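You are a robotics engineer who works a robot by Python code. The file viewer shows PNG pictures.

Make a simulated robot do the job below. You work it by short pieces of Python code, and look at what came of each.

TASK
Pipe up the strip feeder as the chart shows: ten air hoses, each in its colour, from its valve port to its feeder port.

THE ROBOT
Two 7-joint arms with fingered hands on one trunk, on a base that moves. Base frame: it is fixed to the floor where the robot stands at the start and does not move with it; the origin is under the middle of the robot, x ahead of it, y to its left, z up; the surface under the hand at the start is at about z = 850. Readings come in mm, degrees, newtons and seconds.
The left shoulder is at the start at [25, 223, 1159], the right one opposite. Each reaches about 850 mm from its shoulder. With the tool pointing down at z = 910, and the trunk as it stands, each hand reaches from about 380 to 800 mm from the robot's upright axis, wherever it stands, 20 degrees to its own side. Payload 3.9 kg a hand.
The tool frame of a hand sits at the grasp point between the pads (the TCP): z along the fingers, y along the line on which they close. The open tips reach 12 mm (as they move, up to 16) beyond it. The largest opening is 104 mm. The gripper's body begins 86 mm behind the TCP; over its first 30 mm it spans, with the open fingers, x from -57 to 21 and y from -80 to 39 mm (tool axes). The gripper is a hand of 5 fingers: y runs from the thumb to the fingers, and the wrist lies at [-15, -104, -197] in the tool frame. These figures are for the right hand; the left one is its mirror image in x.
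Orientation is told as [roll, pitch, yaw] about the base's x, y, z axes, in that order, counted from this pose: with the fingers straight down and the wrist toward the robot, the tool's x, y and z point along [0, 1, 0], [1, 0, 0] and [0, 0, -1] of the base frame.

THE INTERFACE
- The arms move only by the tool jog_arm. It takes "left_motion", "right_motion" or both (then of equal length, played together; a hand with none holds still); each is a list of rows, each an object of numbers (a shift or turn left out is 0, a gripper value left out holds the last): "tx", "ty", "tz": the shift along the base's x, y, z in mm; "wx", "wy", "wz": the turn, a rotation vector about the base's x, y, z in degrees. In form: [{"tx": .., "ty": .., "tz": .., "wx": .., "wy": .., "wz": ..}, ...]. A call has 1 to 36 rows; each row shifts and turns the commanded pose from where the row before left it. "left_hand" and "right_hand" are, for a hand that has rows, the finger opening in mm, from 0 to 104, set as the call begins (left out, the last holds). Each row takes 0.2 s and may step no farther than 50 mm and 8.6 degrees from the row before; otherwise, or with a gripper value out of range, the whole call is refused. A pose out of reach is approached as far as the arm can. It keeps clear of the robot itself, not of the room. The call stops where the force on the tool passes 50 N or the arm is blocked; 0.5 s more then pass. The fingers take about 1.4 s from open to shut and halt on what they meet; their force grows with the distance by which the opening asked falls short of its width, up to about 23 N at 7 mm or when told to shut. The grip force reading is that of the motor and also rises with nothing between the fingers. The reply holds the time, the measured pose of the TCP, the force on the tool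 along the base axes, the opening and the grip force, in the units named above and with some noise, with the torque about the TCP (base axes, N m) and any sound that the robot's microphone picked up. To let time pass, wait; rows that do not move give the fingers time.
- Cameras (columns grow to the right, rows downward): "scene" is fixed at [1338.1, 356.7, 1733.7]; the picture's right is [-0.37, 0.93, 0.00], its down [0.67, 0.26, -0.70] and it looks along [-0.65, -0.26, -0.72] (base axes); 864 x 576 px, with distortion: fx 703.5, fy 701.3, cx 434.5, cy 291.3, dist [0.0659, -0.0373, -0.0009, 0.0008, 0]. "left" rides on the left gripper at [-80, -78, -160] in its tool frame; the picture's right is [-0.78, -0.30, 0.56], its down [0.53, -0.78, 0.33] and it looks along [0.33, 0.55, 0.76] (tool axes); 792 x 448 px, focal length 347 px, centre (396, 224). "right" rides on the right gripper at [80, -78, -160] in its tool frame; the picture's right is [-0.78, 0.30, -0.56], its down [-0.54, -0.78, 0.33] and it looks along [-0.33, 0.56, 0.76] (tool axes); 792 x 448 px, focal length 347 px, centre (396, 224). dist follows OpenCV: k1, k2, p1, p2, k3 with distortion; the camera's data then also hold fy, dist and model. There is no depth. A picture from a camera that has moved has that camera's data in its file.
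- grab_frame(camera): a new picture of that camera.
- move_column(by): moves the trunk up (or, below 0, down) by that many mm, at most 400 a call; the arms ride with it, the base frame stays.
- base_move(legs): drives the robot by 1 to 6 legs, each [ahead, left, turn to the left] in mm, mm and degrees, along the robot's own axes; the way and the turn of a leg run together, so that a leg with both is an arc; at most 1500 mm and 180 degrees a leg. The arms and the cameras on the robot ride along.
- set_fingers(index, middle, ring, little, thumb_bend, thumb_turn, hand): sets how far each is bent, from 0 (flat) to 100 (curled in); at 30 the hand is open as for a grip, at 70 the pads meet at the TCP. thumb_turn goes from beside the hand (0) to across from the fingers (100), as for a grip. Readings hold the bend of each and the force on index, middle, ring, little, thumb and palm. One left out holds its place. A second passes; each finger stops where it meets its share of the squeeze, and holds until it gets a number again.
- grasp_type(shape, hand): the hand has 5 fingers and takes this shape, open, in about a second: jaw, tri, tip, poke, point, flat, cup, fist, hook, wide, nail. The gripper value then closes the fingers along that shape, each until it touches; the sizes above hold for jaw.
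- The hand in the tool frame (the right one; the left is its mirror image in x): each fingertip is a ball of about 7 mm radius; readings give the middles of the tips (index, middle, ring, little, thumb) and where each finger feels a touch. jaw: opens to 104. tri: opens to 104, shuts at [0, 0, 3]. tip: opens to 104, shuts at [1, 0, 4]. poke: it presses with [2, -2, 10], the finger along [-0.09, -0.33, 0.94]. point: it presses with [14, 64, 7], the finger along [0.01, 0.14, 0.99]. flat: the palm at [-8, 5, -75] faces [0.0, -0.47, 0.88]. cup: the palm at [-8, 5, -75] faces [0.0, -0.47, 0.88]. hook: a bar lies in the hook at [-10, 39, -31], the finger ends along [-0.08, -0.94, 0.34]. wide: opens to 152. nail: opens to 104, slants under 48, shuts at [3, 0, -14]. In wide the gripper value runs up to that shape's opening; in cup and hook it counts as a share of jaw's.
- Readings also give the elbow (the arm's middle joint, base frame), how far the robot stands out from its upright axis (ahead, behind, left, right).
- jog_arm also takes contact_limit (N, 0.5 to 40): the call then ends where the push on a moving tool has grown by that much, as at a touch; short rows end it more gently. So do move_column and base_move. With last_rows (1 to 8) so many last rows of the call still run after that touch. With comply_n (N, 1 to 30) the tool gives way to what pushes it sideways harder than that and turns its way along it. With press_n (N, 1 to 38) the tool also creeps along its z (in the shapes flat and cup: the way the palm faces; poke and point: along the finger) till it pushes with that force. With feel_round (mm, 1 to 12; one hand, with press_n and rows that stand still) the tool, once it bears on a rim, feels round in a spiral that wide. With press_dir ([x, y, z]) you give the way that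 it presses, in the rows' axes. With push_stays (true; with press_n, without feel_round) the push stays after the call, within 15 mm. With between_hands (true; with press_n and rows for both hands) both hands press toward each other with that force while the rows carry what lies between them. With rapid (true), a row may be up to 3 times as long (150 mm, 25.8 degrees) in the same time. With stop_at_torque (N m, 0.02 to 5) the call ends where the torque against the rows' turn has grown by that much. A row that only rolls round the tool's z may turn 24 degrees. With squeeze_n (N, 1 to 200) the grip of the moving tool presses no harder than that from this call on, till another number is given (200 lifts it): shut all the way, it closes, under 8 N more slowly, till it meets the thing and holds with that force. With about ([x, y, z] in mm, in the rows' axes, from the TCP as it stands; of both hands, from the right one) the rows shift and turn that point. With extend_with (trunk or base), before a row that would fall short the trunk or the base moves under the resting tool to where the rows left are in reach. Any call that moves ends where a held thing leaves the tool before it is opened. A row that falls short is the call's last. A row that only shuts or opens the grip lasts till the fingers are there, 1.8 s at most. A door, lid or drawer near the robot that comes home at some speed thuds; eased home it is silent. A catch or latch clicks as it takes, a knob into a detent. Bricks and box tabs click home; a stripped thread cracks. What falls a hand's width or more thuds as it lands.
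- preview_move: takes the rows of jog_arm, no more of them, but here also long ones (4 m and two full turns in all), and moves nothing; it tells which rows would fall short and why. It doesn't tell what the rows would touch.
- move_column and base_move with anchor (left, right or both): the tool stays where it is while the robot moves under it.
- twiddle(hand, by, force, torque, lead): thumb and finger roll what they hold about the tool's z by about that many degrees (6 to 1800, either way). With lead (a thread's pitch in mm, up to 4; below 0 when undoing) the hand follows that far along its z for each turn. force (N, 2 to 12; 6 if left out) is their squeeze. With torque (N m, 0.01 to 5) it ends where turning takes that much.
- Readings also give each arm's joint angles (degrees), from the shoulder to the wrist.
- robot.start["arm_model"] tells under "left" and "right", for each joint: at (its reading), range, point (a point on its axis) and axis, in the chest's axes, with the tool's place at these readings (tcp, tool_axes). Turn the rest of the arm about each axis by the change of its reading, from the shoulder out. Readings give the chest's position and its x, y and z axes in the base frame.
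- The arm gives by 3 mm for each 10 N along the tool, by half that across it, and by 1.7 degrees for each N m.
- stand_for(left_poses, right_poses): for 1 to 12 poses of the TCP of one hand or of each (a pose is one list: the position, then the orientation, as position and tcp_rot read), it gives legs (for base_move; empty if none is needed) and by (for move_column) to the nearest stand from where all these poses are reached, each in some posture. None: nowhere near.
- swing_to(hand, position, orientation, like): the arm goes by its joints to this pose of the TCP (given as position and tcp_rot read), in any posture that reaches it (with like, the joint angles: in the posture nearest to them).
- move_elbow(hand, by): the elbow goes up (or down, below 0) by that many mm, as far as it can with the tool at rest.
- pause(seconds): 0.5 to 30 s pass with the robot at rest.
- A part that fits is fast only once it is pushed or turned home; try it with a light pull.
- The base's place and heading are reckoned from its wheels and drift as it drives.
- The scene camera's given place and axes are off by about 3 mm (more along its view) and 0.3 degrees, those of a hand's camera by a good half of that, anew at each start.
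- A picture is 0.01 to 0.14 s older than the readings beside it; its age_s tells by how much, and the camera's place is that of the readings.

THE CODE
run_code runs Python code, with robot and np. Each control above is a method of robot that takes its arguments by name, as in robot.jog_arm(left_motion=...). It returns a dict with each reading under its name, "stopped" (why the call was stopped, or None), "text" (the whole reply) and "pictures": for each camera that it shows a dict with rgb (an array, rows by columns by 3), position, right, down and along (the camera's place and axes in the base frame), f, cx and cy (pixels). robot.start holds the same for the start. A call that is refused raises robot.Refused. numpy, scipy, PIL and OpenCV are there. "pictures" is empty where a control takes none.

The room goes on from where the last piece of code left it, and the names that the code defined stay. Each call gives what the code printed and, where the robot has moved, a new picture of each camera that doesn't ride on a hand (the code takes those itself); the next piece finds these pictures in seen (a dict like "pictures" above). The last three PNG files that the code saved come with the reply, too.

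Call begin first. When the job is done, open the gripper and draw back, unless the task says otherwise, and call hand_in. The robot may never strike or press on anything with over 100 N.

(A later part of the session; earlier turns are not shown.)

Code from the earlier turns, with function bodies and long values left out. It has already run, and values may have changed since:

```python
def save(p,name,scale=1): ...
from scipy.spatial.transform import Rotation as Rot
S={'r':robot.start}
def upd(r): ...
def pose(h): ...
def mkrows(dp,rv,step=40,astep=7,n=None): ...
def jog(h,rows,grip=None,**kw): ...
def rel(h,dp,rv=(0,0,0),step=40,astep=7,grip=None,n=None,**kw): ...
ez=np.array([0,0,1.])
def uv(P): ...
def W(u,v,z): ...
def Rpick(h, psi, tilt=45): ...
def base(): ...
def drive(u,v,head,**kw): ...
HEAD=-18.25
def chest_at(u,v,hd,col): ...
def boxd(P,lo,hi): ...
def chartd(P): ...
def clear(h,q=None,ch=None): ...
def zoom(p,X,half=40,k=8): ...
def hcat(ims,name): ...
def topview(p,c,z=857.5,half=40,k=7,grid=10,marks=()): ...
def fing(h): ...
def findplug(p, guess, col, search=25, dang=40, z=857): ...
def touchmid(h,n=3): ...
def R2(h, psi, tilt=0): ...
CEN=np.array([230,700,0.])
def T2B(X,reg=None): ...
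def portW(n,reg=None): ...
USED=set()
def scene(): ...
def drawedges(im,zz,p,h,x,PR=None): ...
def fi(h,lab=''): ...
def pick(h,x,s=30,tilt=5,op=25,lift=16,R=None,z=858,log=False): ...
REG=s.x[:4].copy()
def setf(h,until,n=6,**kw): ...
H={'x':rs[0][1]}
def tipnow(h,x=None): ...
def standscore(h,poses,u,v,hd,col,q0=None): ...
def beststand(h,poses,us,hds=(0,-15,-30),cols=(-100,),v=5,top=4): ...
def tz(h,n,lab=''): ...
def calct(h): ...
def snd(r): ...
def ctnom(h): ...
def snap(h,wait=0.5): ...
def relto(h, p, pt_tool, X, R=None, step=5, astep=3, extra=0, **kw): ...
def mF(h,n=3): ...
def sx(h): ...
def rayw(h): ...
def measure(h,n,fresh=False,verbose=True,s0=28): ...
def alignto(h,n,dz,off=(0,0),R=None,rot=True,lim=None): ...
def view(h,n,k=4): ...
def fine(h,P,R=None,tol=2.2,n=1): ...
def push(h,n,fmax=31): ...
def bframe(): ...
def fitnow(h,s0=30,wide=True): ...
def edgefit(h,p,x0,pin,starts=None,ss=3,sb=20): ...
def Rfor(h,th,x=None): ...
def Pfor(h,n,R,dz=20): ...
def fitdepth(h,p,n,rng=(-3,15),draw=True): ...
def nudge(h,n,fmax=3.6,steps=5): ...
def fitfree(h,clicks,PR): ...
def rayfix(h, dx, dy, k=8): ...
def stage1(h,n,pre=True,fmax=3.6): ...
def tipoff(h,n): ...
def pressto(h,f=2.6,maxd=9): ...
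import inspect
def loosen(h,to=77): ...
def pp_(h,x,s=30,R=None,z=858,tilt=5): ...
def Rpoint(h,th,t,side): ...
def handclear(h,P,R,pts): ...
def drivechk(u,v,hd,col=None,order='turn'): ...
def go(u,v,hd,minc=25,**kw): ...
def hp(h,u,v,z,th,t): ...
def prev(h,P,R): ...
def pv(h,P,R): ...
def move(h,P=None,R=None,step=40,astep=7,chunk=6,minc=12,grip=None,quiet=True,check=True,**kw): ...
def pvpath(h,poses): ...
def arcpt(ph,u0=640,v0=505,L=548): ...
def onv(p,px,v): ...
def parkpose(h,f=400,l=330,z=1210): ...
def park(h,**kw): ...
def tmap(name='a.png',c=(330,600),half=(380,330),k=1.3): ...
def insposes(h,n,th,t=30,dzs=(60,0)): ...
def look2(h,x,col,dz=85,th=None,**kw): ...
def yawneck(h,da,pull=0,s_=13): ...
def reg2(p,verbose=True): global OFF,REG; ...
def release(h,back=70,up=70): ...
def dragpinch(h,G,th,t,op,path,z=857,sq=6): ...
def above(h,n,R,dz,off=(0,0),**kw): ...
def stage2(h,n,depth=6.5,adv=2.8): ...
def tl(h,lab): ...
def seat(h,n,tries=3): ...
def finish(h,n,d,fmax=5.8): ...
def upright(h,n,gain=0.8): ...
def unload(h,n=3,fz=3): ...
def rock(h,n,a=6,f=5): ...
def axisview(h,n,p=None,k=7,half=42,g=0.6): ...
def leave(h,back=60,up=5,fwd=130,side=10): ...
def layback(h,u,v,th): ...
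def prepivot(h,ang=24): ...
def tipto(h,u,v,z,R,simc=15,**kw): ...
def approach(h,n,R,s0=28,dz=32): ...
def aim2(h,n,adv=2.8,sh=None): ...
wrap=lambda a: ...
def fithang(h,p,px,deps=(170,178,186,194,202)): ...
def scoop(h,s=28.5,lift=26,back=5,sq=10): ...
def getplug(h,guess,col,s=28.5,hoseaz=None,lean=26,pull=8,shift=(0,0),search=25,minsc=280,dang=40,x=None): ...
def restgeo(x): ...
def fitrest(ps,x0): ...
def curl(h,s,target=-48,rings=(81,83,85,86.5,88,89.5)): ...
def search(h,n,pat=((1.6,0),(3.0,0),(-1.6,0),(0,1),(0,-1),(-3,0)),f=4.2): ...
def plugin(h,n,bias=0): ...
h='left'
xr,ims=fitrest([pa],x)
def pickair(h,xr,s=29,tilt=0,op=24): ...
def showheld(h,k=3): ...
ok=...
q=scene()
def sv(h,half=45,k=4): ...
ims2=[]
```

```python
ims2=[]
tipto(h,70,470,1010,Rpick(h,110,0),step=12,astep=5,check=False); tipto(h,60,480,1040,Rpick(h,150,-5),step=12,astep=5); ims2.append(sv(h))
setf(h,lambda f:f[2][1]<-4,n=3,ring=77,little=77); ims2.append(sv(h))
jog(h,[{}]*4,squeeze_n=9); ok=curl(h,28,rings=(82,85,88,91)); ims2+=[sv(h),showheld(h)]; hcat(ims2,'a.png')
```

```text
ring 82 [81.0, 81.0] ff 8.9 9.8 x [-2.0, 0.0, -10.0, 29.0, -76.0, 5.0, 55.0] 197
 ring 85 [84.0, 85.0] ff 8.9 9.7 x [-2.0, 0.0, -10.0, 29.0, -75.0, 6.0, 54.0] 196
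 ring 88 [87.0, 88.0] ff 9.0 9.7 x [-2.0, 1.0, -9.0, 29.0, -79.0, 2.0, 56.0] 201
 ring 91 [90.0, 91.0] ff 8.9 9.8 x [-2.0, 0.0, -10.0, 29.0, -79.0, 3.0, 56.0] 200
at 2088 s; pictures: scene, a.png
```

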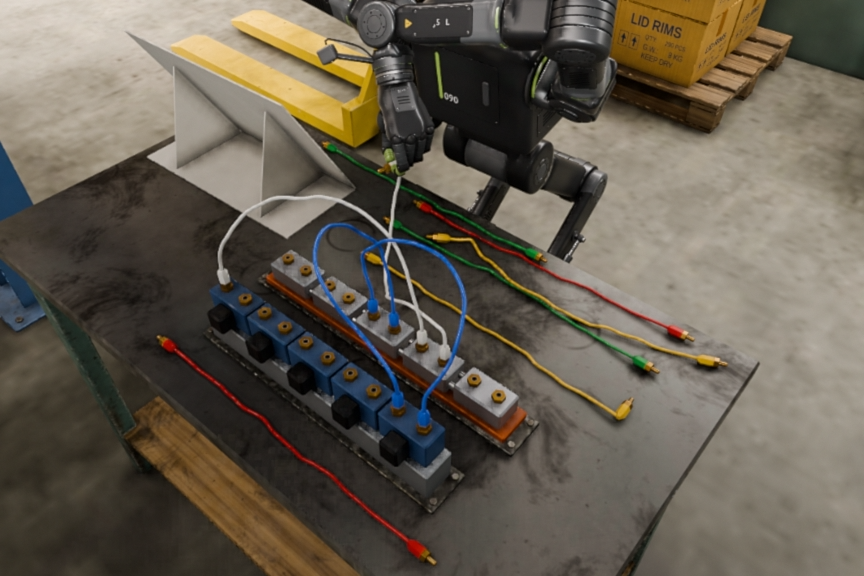

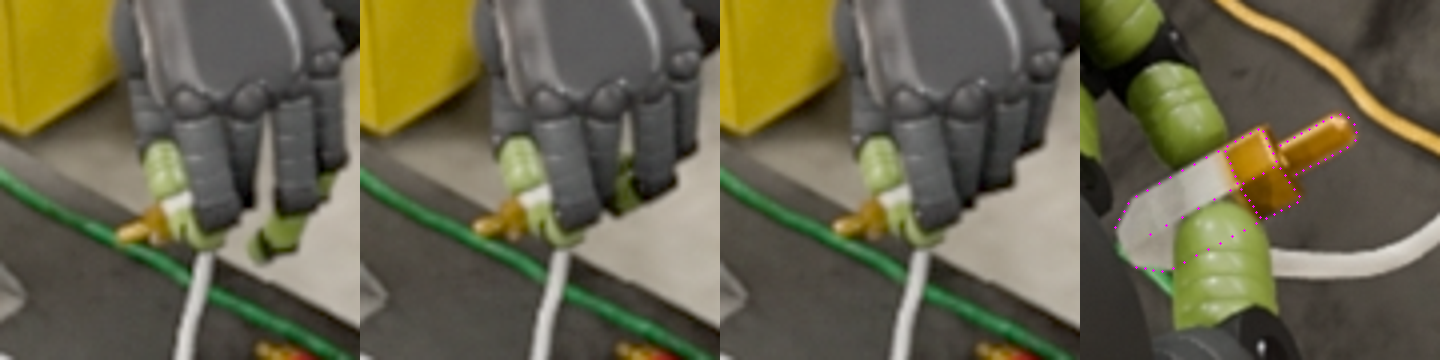

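```python
ims2=[]
jog(h,[{}]*2,squeeze_n=14); upd(robot.set_fingers(hand=h,ring=100,little=100))
tipto(h,10,455,980,Rpick(h,95,0),step=12,astep=5); ims2.append(sv(h))
tipto(h,-25,440,900,Rpick(h,90,0),step=10,astep=5); tipto(h,-35,440,866,Rpick(h,90,5),step=6,astep=5,check=False); ims2.append(sv(h)); fi(h); print(clear(h))
save(snap(h),'b.png'); hcat(ims2,'a.png')
```

```text
[74.0, 100.0, 95.0, 96.0, 50.0, 100.0] idx [ -3.1  10.  -12.9] mid [  8.8  -1.5 -57.7] th [ -3.1 -13.1 -15. ] ff [8.8, 0.0, 0.0, 0.1, 9.8, 0.1] [[-2.9, 5.6, -8.4], None, None, None, [-2.1, -7.8, -8.8]] None
(75, 'cam', 'chart')
at 2098 s; pictures: scene, b.png, a.png
```

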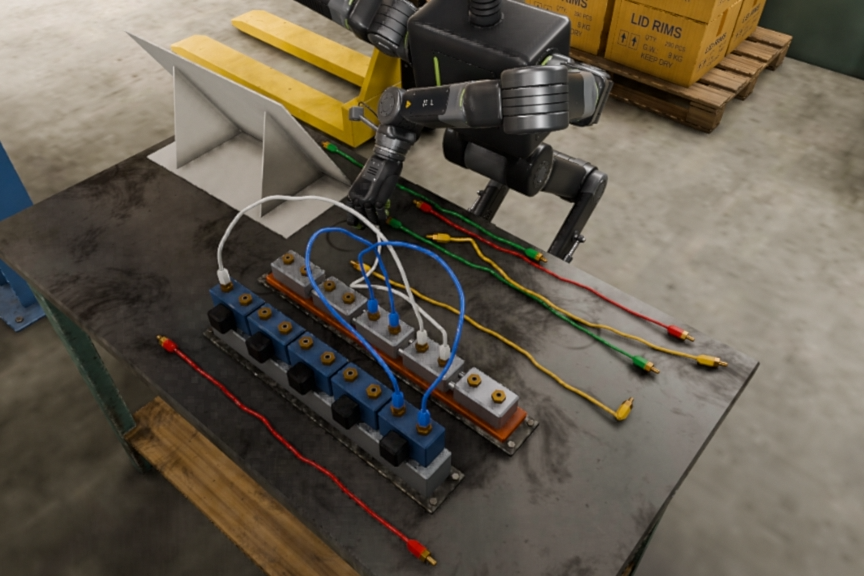

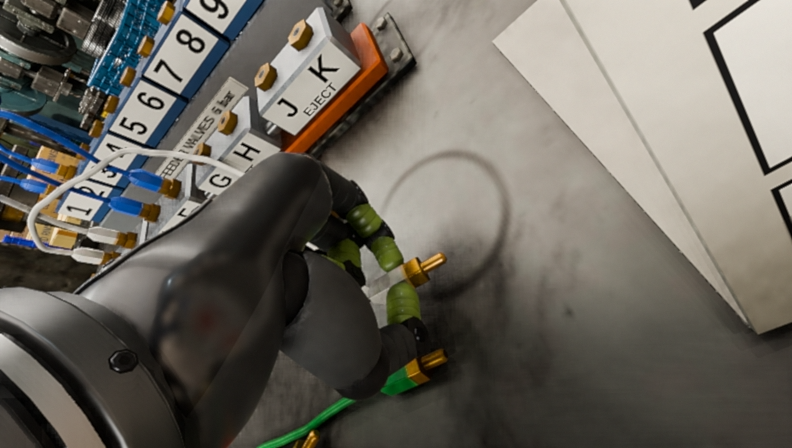

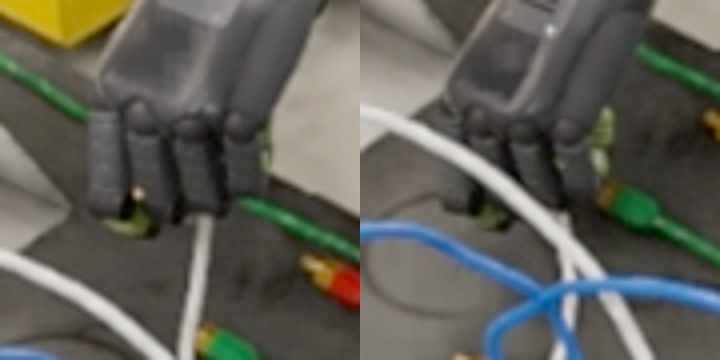

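```python
yawneck(h,-20,8); ok=scoop(h,28,lift=22); hcat([sv(h),showheld(h)],'a.png')
```

```text
ring 81 [80.0, 81.0] ff 10.8 10.8 x [-4.0, 0.0, -9.0, 28.0, -84.0, -3.0, 53.0] 194
 ring 83 [83.0, 83.0] ff 10.8 10.9 x [-4.0, 0.0, -9.0, 28.0, -84.0, -3.0, 53.0] 194
 ring 85 [84.0, 85.0] ff 10.7 11.0 x [-4.0, 0.0, -8.0, 27.0, -85.0, -3.0, 53.0] 194
 ring 86.5 [85.0, 86.0] ff 10.9 10.8 x [-4.0, 0.0, -9.0, 28.0, -84.0, -3.0, 53.0] 193
 ring 88 [87.0, 88.0] ff 10.9 11.0 x [-4.0, 0.0, -8.0, 28.0, -85.0, -3.0, 53.0] 194
 ring 89.5 [88.0, 89.0] ff 10.8 10.9 x [-4.0, 0.0, -9.0, 28.0, -85.0, -3.0, 53.0] 193
at 2120 s; pictures: scene, a.png
```

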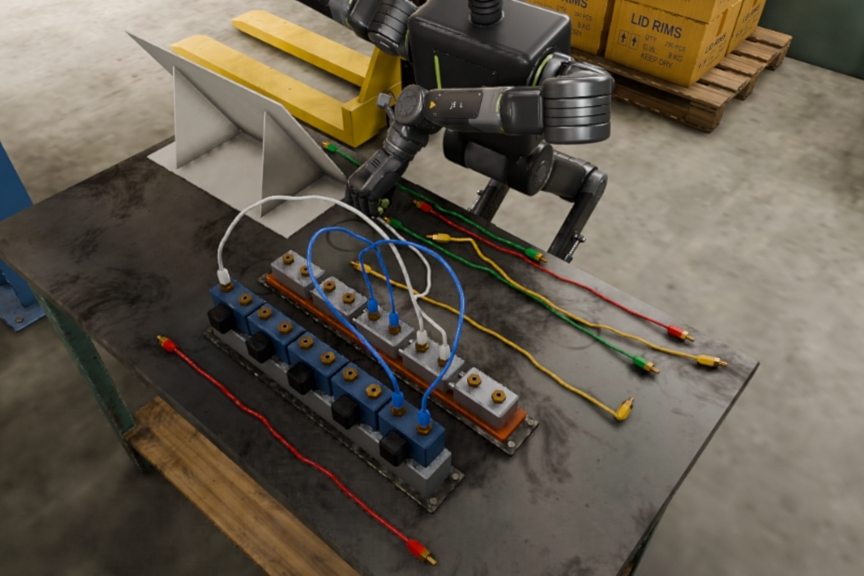

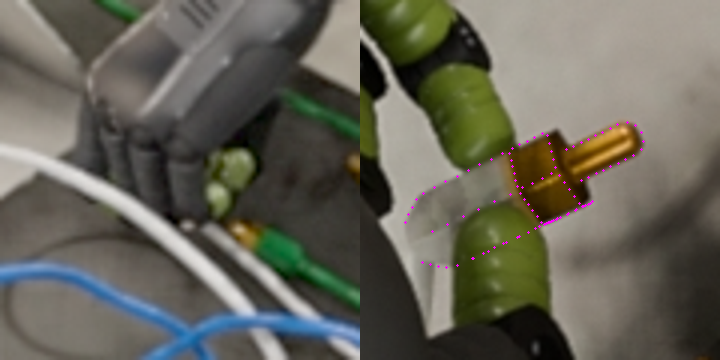

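```python
upd(robot.set_fingers(hand=h,ring=100,little=100))
tipto(h,-40,445,872,Rpick(h,75,5),step=6,astep=5,check=False); rel(h,(0,0,-25),step=3,contact_limit=1.5)
jog(h,[{}]*3,grip=26,squeeze_n=200); upd(robot.grasp_type(shape='nail',hand=h)) if False else None; rel(h,(0,0,50),step=10)
upd(robot.grasp_type(shape='nail',hand=h)); jog(h,[{}]*3,grip=25)
move(h,*hp(h,50,440,960,90,0)); pa=snap(h); save(pa,'b.png')
x,sc,im=findplug(pa,(-40,445,-105),'white',search=35,dang=60); print(x,sc); xr,ims=fitrest([pa],x); hcat([im]+ims+[topview(pa,(10,460),854,80,2.2,grid=20)],'a.png')
```

```text
STOPPED: stopped in row 8 (left hand): the force on the tool changed by as much as was asked; the commanded pose now lies on the row's line, as far along as the tool got
[-46.2 446.5 -97.6] 602.4482539789894
[(205, [-46.0, 447.0, -97.0, 1.0, 50.0]), (204, [-46.0, 447.0, -96.0, 6.0, -2.0]), (204, [-46.0, 447.0, -96.0, 6.0, -2.0])]
at 2133 s; pictures: scene, b.png, a.png
```

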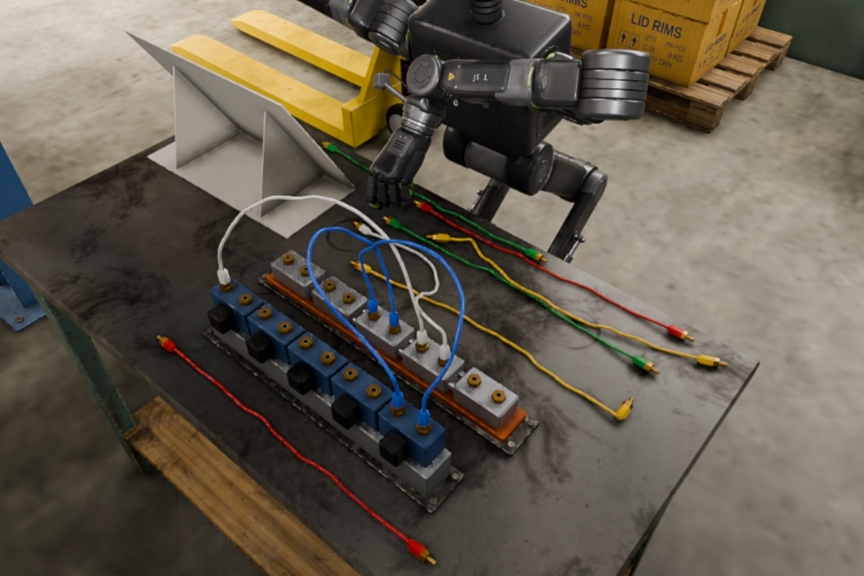

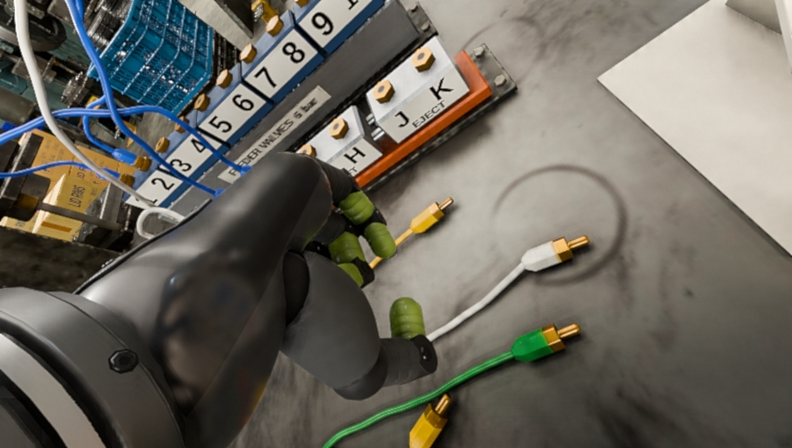

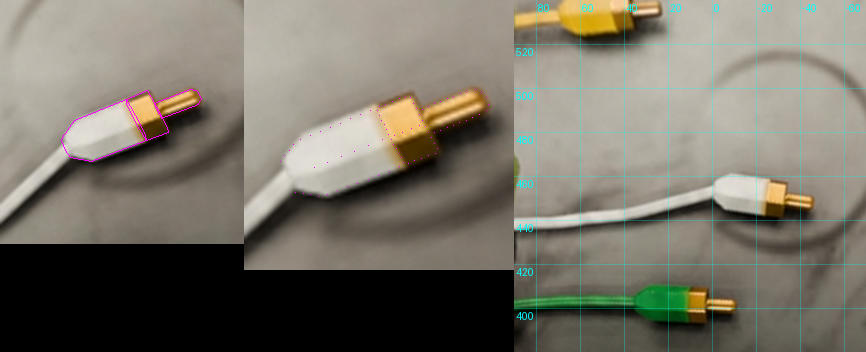

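```python
def scoop2(h,s=28.5,yaw0=0,yaw1=24,shift=(0,0),lift=26,sq=10,pull=6):
    if np.any(shift): rel(h,W(shift[0],shift[1],0),step=6)
    if yaw0: yawneck(h,yaw0,pull)
    jog(h,[{}]*2,grip=0,squeeze_n=20); P,R=pose(h); y=R[:,1].copy(); y[2]=0; y/=np.linalg.norm(y); Rv=np.array([np.cross(y,-ez),y,-ez]).T
    move(h,P+[0,0,lift],Rv,step=10)
    setf(h,lambda f:f[2][1]>14,ring=50,little=50)
    setf(h,lambda f:f[2][2]>-5,n=3,ring=63,little=63)
    yawneck(h,sx(h)*yaw1,0); H['sv']=sv(h)
    setf(h,lambda f:f[2][1]<-4,n=3,ring=77,little=77)
    jog(h,[{}]*4,squeeze_n=sq)
    return curl(h,s)
ok=pick(h,x,s=29,lift=10)
if ok:
    ok=scoop2(h,29,yaw0=24,shift=(30,-5)); hcat([H['sv'],sv(h),showheld(h)],'a.png'); print(clear(h))
```

```text
idx [ -3.    9.7 -12.5] mid [  8.1  -2.7 -57.9] thumb [ -2.7 -14.3 -15. ] touch [[-2.4, 4.7, -12.1], None, None, None, [-1.1, -9.3, -10.7]] ff [19.4, 0.0, 0.0, 0.1, 20.6, 0.0] w 6.5 F [0.0, -0.4, -0.6] pos [-14.9 452.1 852.2]
 ring 81 [80.0, 81.0] ff 6.8 8.7 x [-3.0, -3.0, -8.0, 23.0, -43.0, 18.0, 50.0] 178
(12, 'cam', 'chart')
at 2163 s; pictures: scene, a.png
```

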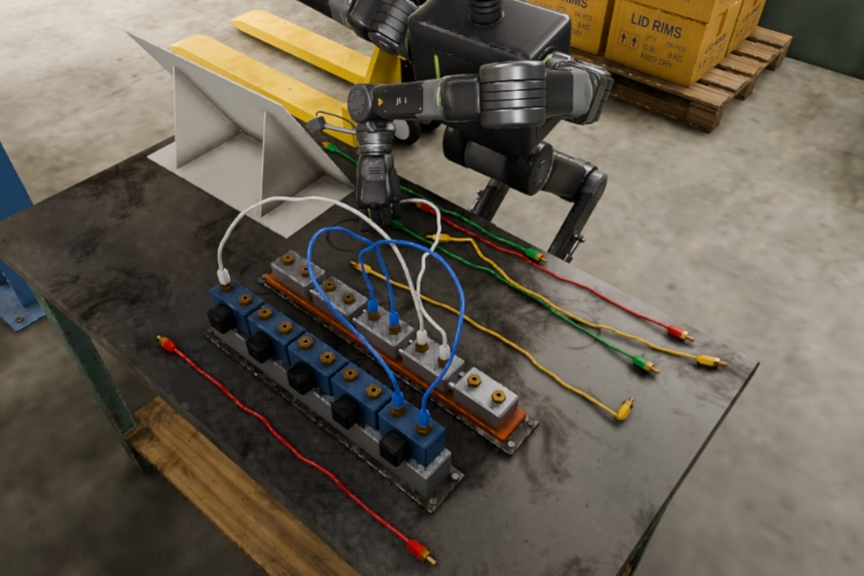

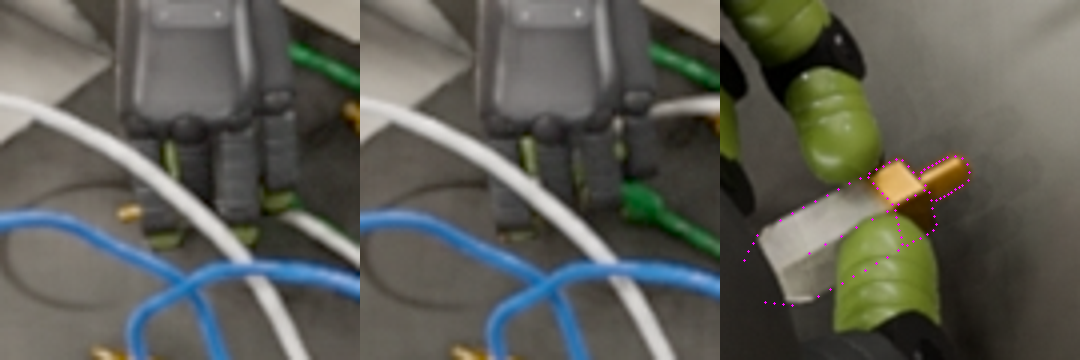

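```python
jog(h,[{}]*2,squeeze_n=12)
tipto(h,70,480,930,Rpick(h,105,0),step=10,astep=4,simc=8,check=False,minc=5); fi(h)
R=Rfor(h,52); pu=uv(portW('9'))
tipto(h,110,520,1010,Rpick(h,70,15),step=15,astep=5); tipto(h,100,600,1130,Rpick(h,50,30),step=15,astep=5); fi(h)
tipto(h,pu[0]+10,pu[1]-10,1120,R,step=12,astep=4); fi(h); save(snap(h),'b.png')
```

```text
[76.0, 100.0, 80.0, 81.0, 50.0, 100.0] idx [ -5.8   5.8 -14.3] mid [  8.1  -2.7 -57.9] th [ -5.4 -14.9 -11.8] ff [6.5, 0.0, 0.1, 0.0, 8.2, 0.0] [[-3.0, 2.2, -9.0], None, None, None, [-3.1, -10.8, -5.5]] None
 [76.0, 100.0, 80.0, 81.0, 50.0, 100.0] idx [ -5.8   5.8 -14.3] mid [  8.1  -2.7 -57.9] th [ -5.4 -14.9 -11.8] ff [6.8, 0.1, 0.0, 0.0, 8.1, 0.0] [[-2.2, 1.7, -9.0], None, None, None, [-1.4, -11.4, -6.6]] None
Traceback (most recent call last):
  File "code211", line 5, in <module>
    tipto(h,pu[0]+10,pu[1]-10,1120,R,step=12,astep=4); fi(h); save(snap(h),'b.png')
    ~~~~~^^^^^^^^^^^^^^^^^^^^^^^^^^^^^^^^^^^^^^^^^^^^
  File "code183", line 4, in tipto
    return move(h,P,R,**kw)
  File "code113", line 9, in move
    if not ok: raise RuntimeError('preview: '+t)
               ^^^^^^^^^^^^^^^^^^^^^^^^^^^^^^^^^
RuntimeError: preview: left hand would fall short: row 4 (row 4: the arm is stretched; short by 42.0 mm and 5.0 degrees; no clear posture reaches the last pose from here; it does with the base 100.0 mm ahead and 0.0 to the left and the trunk moved by 150.0; it does with the tool turned by [-4.0, -22.0, -20.0] degrees about the base axes; with extend_with the robot looks for a place from which the rows are in reach)
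at 2172 s; pictures: scene
```

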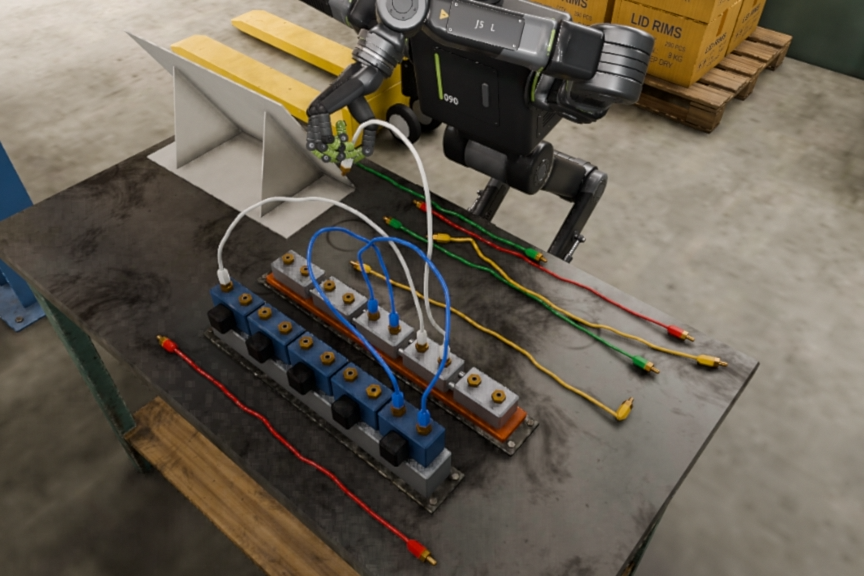

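```python
poses=[(Pfor(h,'9',R,dz),R) for dz in (170,80,0)]
b=beststand(h,poses,(-60,0,60),hds=(-20,-35,-50),v=18,top=3)
drive(b[1],18,HEAD+b[2],anchor='left'); fi(h)
pu=uv(portW('9')); tipto(h,pu[0]+15,680,1165,R,step=12,astep=4); tipto(h,pu[0]+12,pu[1]+5,1150,R,step=12,astep=4); tipto(h,pu[0]+8,pu[1]+5,1040,R,step=10,astep=4); fi(h); save(snap(h),'b.png')
```

```text
(np.float64(16.5), 60, -35, -100, array([114.,  43., -92.,  71.,  56., -91.,   1.]))
(np.float64(15.2), 0, -35, -100, array([113.,  53., -90.,  79.,  55., -91.,  -2.]))
(np.float64(14.3), -60, -35, -100, array([112.,  61., -86.,  84.,  54., -91.,  -6.]))
base u,v [56.8 17.3] head -53.2
 [76.0, 100.0, 80.0, 81.0, 50.0, 100.0] idx [ -5.8   5.8 -14.3] mid [  8.1  -2.7 -57.9] th [ -5.4 -14.9 -11.8] ff [6.7, 0.0, 0.0, 0.1, 8.0, 0.0] [[-3.4, 1.5, -9.1], None, None, None, [-1.9, -11.2, -6.2]] None
 [76.0, 100.0, 80.0, 81.0, 50.0, 100.0] idx [ -5.8   5.8 -14.3] mid [  8.1  -2.7 -57.9] th [ -5.4 -14.9 -11.8] ff [6.7, 0.1, 0.0, 0.0, 7.7, 0.0] [[-3.1, 1.5, -8.7], None, None, None, [-2.2, -11.0, -5.4]] None
at 2189 s; pictures: scene, b.png
```

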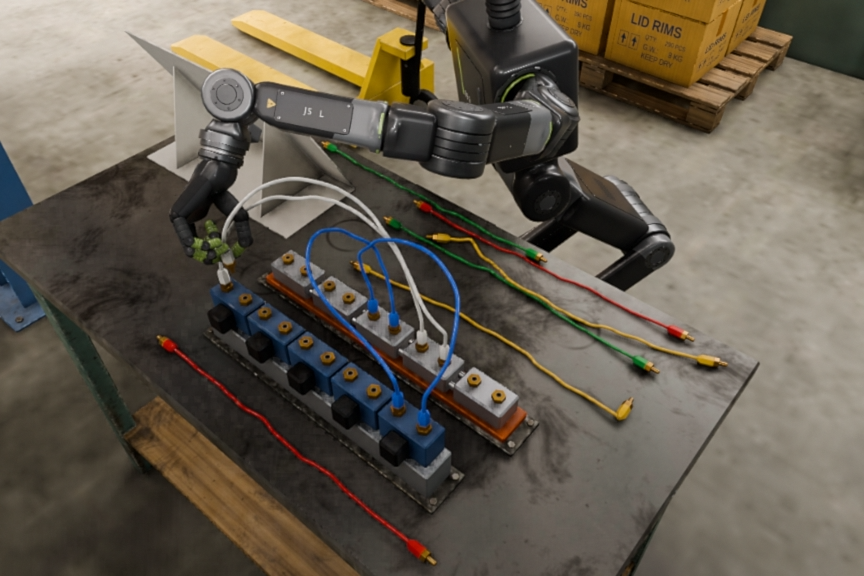

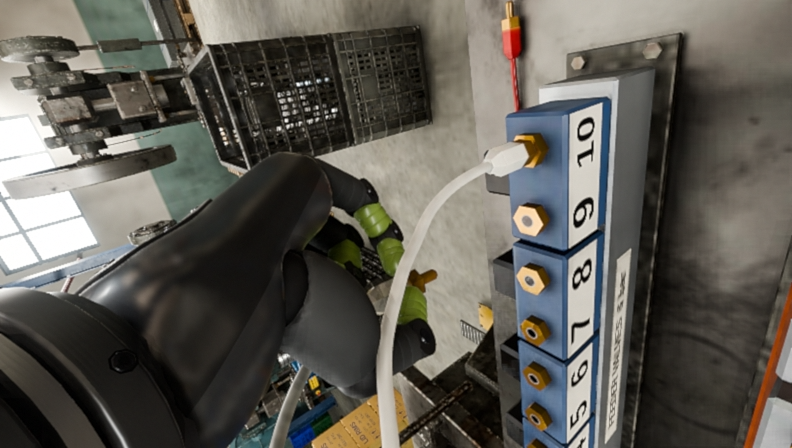

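```python
reg2(snap(h)); sc=approach(h,'9',R,23,dz=28)
```

```text
reg [-30.   -6.3  -1.7  -2.5] ['6', '7', '8', '9'] med res 0.06
reg [-29.7  -6.   -2.3  -2.7] ['6', '7', '8', '9'] med res 0.06
pin [-2.4 -4.7 -6.9] held [ -2.6  -3.2  -7.6  23.2 -39.2  16.5  45.9] score 161 tip-port [-0.7  2.2 29.6] lean [3.5 1.3]
 [76.0, 100.0, 80.0, 81.0, 50.0, 100.0] idx [ -5.8   5.8 -14.3] mid [  8.1  -2.7 -57.9] th [ -5.4 -14.9 -11.8] ff [6.7, 0.1, 0.0, 0.0, 7.7, 0.0] [[-3.6, 2.1, -9.1], None, None, None, [-1.9, -11.2, -5.0]] None
reg [-29.4  -7.4  -2.1  -2.6] ['7', '8', '9'] med res 0.19
pin [-2.4 -4.7 -6.9] held [ -2.5  -3.1  -7.6  23.7 -37.1  16.9  47.5] score 166 tip-port [ 1.   0.8 14.4] lean [1.1 1.6]
at 2195 s; pictures: scene, a.png, b.png
```

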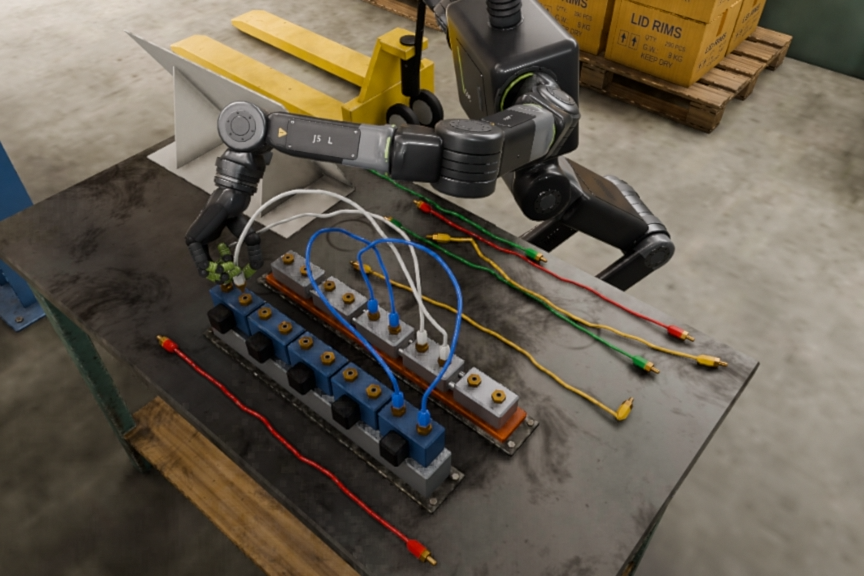

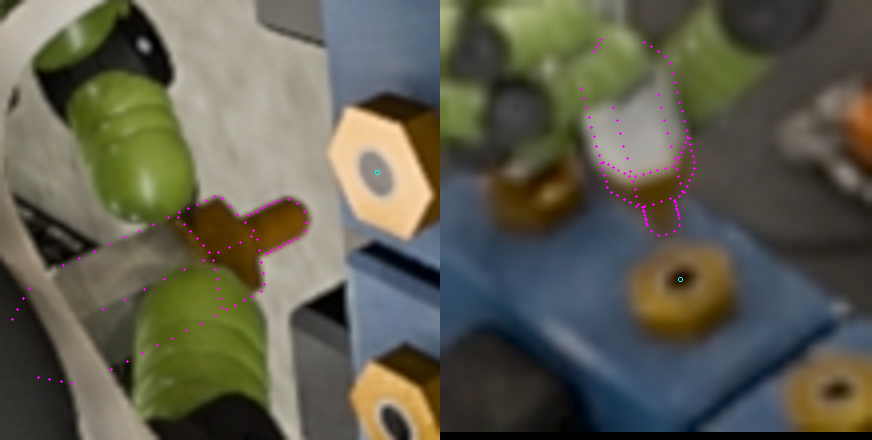

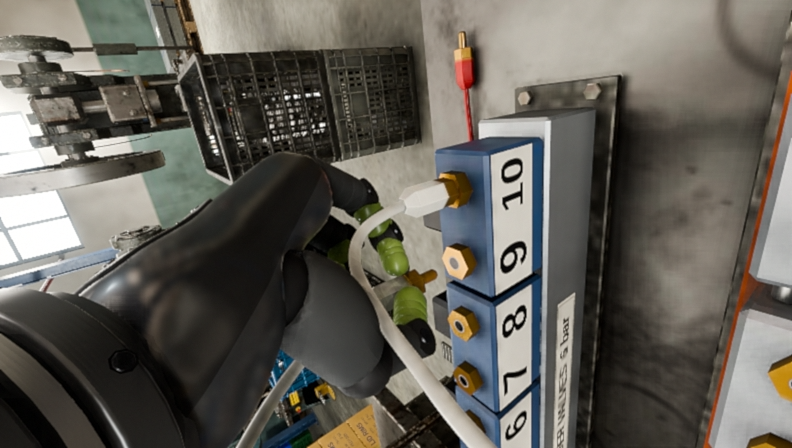

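```python
ok=plugin(h,'9'); print(ok,USED)
```

```text
reg [-29.7  -7.1  -2.5  -2.6] ['7', '8', '9'] med res 0.20
pin [-2.4 -4.7 -6.9] held [ -2.4  -3.1  -7.6  23.4 -38.8  16.8  45.7] score 164 tip-port [-0.1 -0.   4.4] lean [-1.1 -1. ]
STOPPED: stopped in row 8 (left hand): the force on the tool changed by as much as was asked; the commanded pose now lies on the row's line, as far along as the tool got
9 depth 9.9 lean -2.2 score 117
  nudge [ 0.1 -0.1  2.3] 6.8 7.9
  nudge [-0.7  0.4  4.1] 6.2 8.5
9 depth 10.9 lean -0.5 score 117
loosened [76.0, 100.0, 80.0, 81.0, 50.0, 100.0] [24.5, -11.9, -20.6] [6.1, 0.0, 0.0, 0.0, 8.5, 0.0]
9 depth 3.2 lean -1.6 score 147
pinch error [ 0.3 -0.  -8.2]
closed 15.8 [1.9, 0.0, 0.0, 0.0, 3.0, 0.1]
no hold
9 depth 5.3 lean 2.3 score 154
9 depth 5.2 lean 2.5 score 152
pinch error [-0.9  0.4  1.5]
9 depth 5.4 lean 2.1 score 155
pinch error [ 0.8 -0.9  0.6]
closed 17.1 [11.8, 0.0, 0.1, 0.0, 12.3, 0.0]
['heard: snap']
push 8/3 12/2 16/1 18/1 21/1 18/1 dz -6.4 True
register: only ['7']
9 depth 13.0 lean 0.3 score 149
True {'C', '1', '10', '9', 'E', 'D', 'F', '2'}
at 2235 s; pictures: scene, a.png
```

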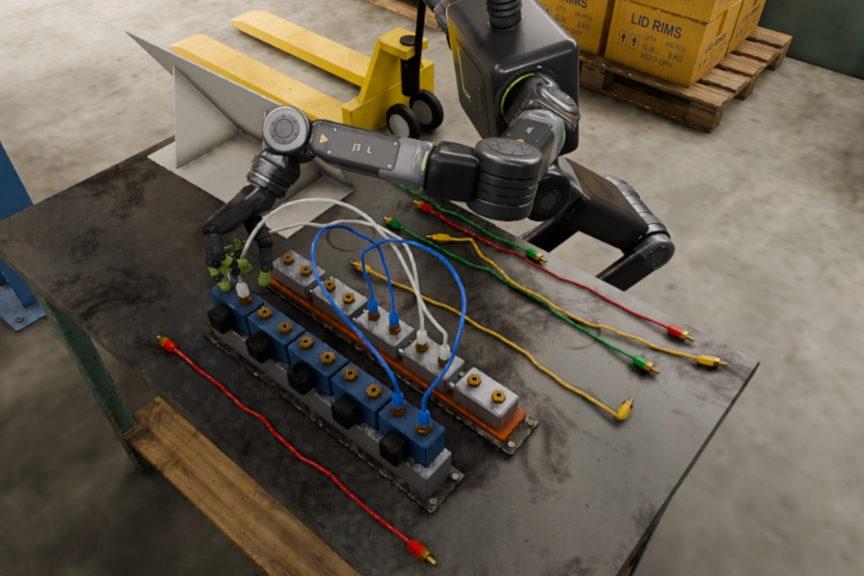

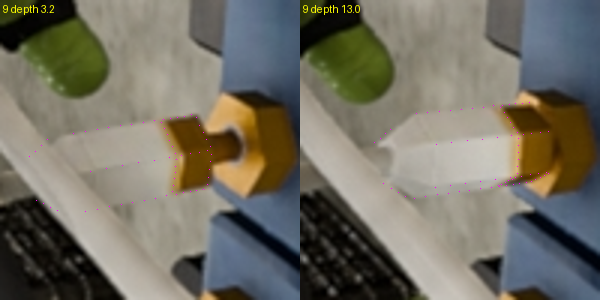

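```python
src=inspect.getsource(fitdepth).replace("+0.5*((x[2]/4)**2","+5*max(0,x[0]-rng[1])**2+5*max(0,rng[0]-x[0])**2+0.5*((x[2]/4)**2"); exec(src)
exec(inspect.getsource(stage1).replace("fitdepth(h,p,n)","fitdepth(h,p,n,rng=(-2,7.5))"))
exec(inspect.getsource(nudge).replace("fitdepth(h,p,n)","fitdepth(h,p,n,rng=(-2,8.5))"))
release(h,back=35,up=120); print(clear(h))
upd(robot.grasp_type(shape='nail',hand=h)); jog(h,[{}]*2,grip=25,squeeze_n=200)
P,R=pose(h); move(h,P+W(40,-200,70),Rpick(h,50,15)); p=snap(h); save(p,'b.png'); park(h); q=tmap(c=(200,560),half=(500,280),k=1.2)
```

```text
(129, 'cam', 'chart')
at 2253 s; pictures: scene, b.png, a.png
```

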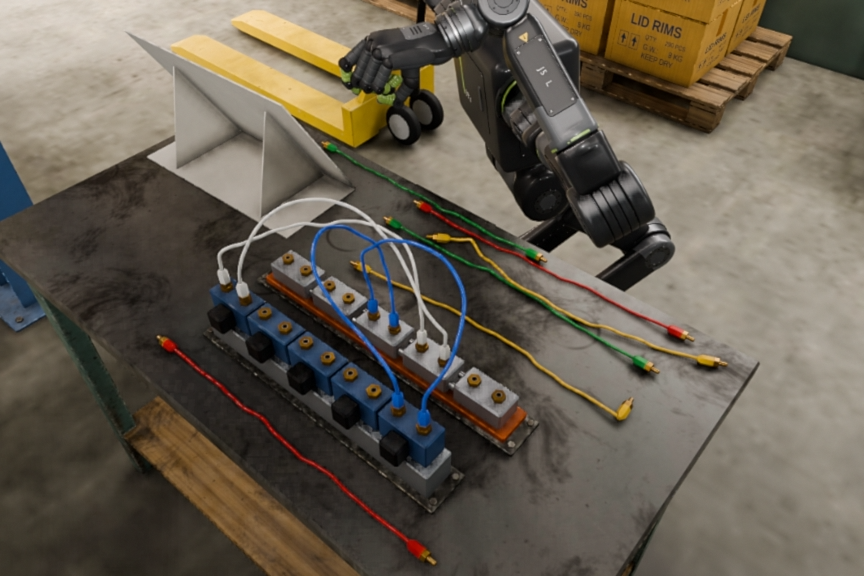

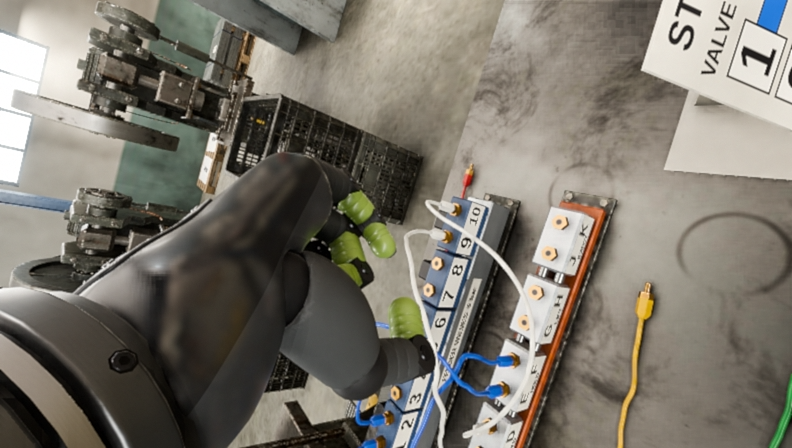

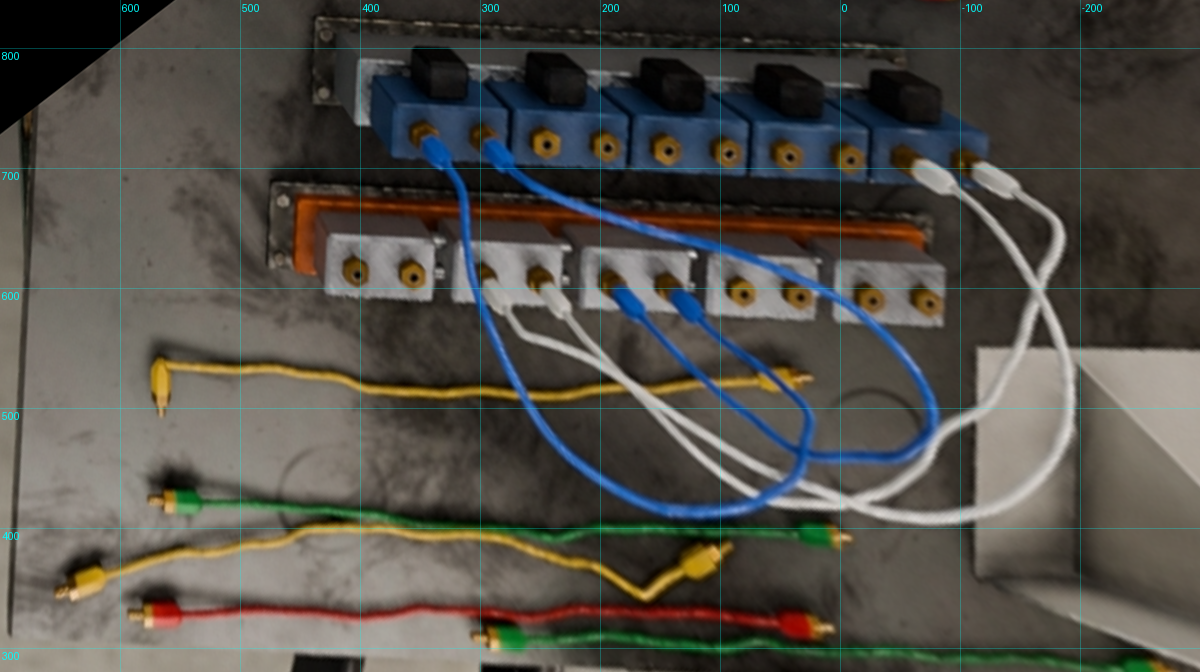

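```python
def B2T(Pw): return np.array(CEN)+uv(Rot.from_euler('z',-REG[3],degrees=True).apply(np.array(Pw)-W(*CEN)-W(*REG[:3])))
def envd(Pw):
    P=B2T(Pw)
    return min((boxd(P,(-545,278,810),(704,940,850)),'table'),(boxd(P,(-25,615,850),(480,675,917)),'feeder'),(boxd(P,(0,755,850),(450,835,972)),'valves'),(chartd(P),'chart'),(boxd(P,(900,500,0),(2000,2000,2000)),'press'))
def TO(u,v): return uv(T2B([u,v,0]))[:2]
_chest_at=chest_at
def chest_at(u,v,hd,col): uo,vo=TO(u,v); return _chest_at(uo,vo,hd+REG[3],col)
_go=go
def go(u,v,hd,**kw): uo,vo=TO(u,v); return _go(uo,vo,hd+REG[3],**kw)
def goa(h,u,v,hd): uo,vo=TO(u,v); return drive(uo,vo,HEAD+hd+REG[3],anchor=h)
b=base(); print('true base',B2T([b[0],b[1],0]),b[2]-HEAD-REG[3])
def getplug(h,guess,col,s=29,hoseaz=None,yaw1=24,shift=(0,0),search=25,minsc=280,dang=40,x=None):
    if S['r'][h+'_shape']!='nail': upd(robot.grasp_type(shape='nail',hand=h))
    jog(h,[{}]*2,grip=25,squeeze_n=200); ims=[]
    if x is None:
        x,sc,im=look2(h,guess,col,search=search,dang=dang); print('plug',x,round(sc)); ims=[im]
        if sc<minsc: im.save('a.png'); save(S['lastp'],'b.png'); return False
    H['xp']=x
    if not pick(h,x,s=s,lift=10): save(snap(h),'b.png'); return False
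    ok=scoop2(h,s,yaw0=0 if hoseaz is None else wrap(hoseaz-(x[2]+180)),yaw1=yaw1,shift=shift)
    hcat(ims+[sv(h,k=3),showheld(h)],'a.png'); return ok and S['r'][h+'_finger forces'][4]>3 and H['x'][4]>-58
h='left'
poses=[hp(h,55,525,950,95,0),hp(h,55,525,858,95,5),hp(h,55,510,890,120,0)]+insposes(h,'G',58,42)
b=beststand(h,poses,(0,80,160),hds=(0,-15,-30),v=10,top=3)
go(b[1],10,b[2])
move(h,*hp(h,80,470,1100,90,0)); reg2(snap(h))
ok=getplug(h,(25,527,-86),'yellow',shift=(5,-15)); print(ok,clear(h))
```

```text
true base [50.7 33.   0.2] -31.88645684188084
(np.float64(21.4), 80, 0, -100, array([108.,  17., -93.,  88.,  44., -84.,  30.]))
(np.float64(21.3), 0, 0, -100, array([105.,  30., -90.,  95.,  42., -82.,  25.]))
(np.float64(18.8), 160, -15, -100, array([ 113.,   25., -100.,   93.,   48.,  -91.,   41.]))
drive clearance (103, 'right', 'tcp', 'chart') (123, 'right', 'tcp', 'chart')
base u,v [86.9 -2.3] head -21.0
reg [-33.6  -2.5   0.3  -3. ] ['8', 'G', 'H', 'J', 'K'] med res 0.04
plug [ 21.8 533.6 -85.1] 806
  idx [ -3.7  10.9 -13.5] mid [  9.   -3.1 -57.8] thumb [ -3.  -13.5 -15.2] touch [[-2.8, 5.5, -11.7], None, None, None, [-2.3, -7.5, -12.1]] ff [19.6, 0.0, 0.0, 0.0, 19.8, 0.0] w 8.0 F [1.4, -0.2, -0.4] pos [ 53.  528.7 852.8]
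 ring 81 [77.0, 80.0] ff 9.8 11.3 x [-5.0, -1.0, -10.0, 28.0, -71.0, 14.0, 56.0] 205
 ring 83 [77.0, 83.0] ff 9.9 11.4 x [-5.0, -1.0, -11.0, 28.0, -69.0, 15.0, 55.0] 205
 ring 85 [77.0, 85.0] ff 9.1 10.3 x [-5.0, -1.0, -11.0, 28.0, -70.0, 14.0, 55.0] 205
 ring 86.5 [77.0, 86.0] ff 9.2 10.3 x [-5.0, -1.0, -11.0, 28.0, -70.0, 14.0, 55.0] 206
 ring 88 [77.0, 88.0] ff 9.2 10.2 x [-5.0, -1.0, -11.0, 28.0, -70.0, 14.0, 56.0] 206
 ring 89.5 [77.0, 89.0] ff 9.2 10.3 x [-6.0, -1.0, -11.0, 28.0, -70.0, 14.0, 56.0] 206
False (42, 'cam', 'chart')
at 2298 s; pictures: scene, a.png
```

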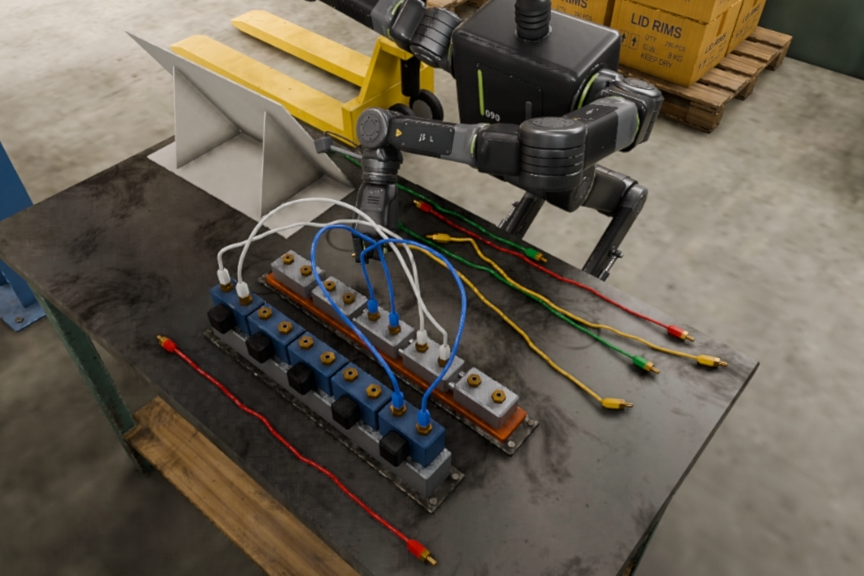

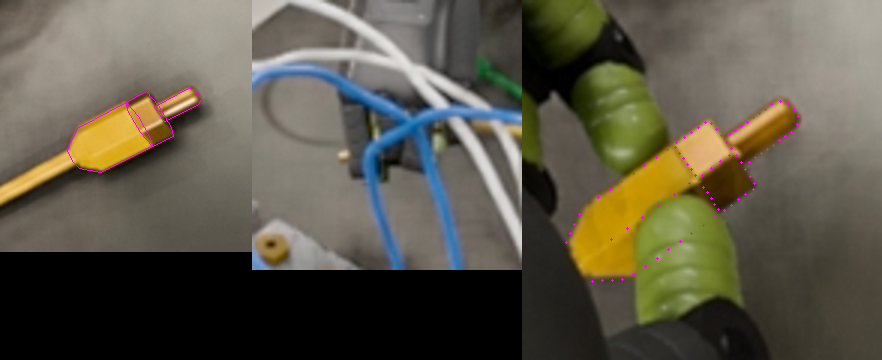

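```python
def curl(h,s,target=-49,rings=(81,83,85,86.5,88,89.5),redo=2):
    i=0
    while i<len(rings):
        rg=rings[i]; i+=1
        setf(h,lambda f:S['r'][h+'_bend'][2]>=rg-1.2,n=2,ring=rg,little=rg); ff=S['r'][h+'_finger forces']
        if ff[4]<1.5 or not S['r'].get(h+'_touch') or S['r'][h+'_touch'][0] is None: print('lost'); return False
        pin=touchmid(h,2)[0]; p=snap(h,0)
        rs=edgefit(h,p,[0,0,0,s],pin,sb=25,starts=[[*pin,s,t,b,ro] for t,b,ro in ((-75,2,0),(-58,4,20),(-42,4,40),(-45,15,20),(-68,14,50))]); x=rs[0][1]; H['x']=x; H['pin']=pin; H['p']=p
        print(' ring',rg,S['r'][h+'_bend'][2:4],'ff',ff[0],ff[4],'x',np.round(x,0).tolist(),round(-rs[0][0]))
        if x[4]>target: break
        if redo and (S['r'][h+'_bend'][2]<rg-3.5 or abs(ff[0]-ff[4])>3.5 or x[5]>13.5):
            redo-=1; i=0; setf(h,lambda f:f[2][1]>3,n=4,ring=69,little=79); print(' redo',S['r'][h+'_fingertips'][2]); upd(robot.set_fingers(hand=h,ring=77,little=79)); continue
        if abs(ff[0]-ff[4])>3.5: print('tension'); break
    return True
setf(h,lambda f:f[2][1]>3,n=4,ring=69,little=79); upd(robot.set_fingers(hand=h,ring=77,little=79))
ok=curl(h,28,redo=1); hcat([sv(h,k=3),showheld(h)],'a.png')
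```

```text
ring 81 [77.0, 81.0] ff 8.6 9.6 x [-5.0, -1.0, -11.0, 28.0, -66.0, 12.0, 58.0] 204
 redo [24.4, 4.7, -4.3]
 ring 81 [76.0, 81.0] ff 8.3 9.5 x [-5.0, -1.0, -10.0, 28.0, -66.0, 12.0, 58.0] 205
 ring 83 [79.0, 83.0] ff 7.2 8.4 x [-3.0, -2.0, -10.0, 28.0, -54.0, 16.0, 52.0] 194
 ring 85 [80.0, 85.0] ff 7.4 8.8 x [-3.0, -2.0, -11.0, 28.0, -49.0, 17.0, 50.0] 190
 ring 86.5 [81.0, 86.0] ff 7.9 9.4 x [-3.0, -2.0, -11.0, 28.0, -43.0, 18.0, 48.0] 187
at 2316 s; pictures: scene, a.png
```

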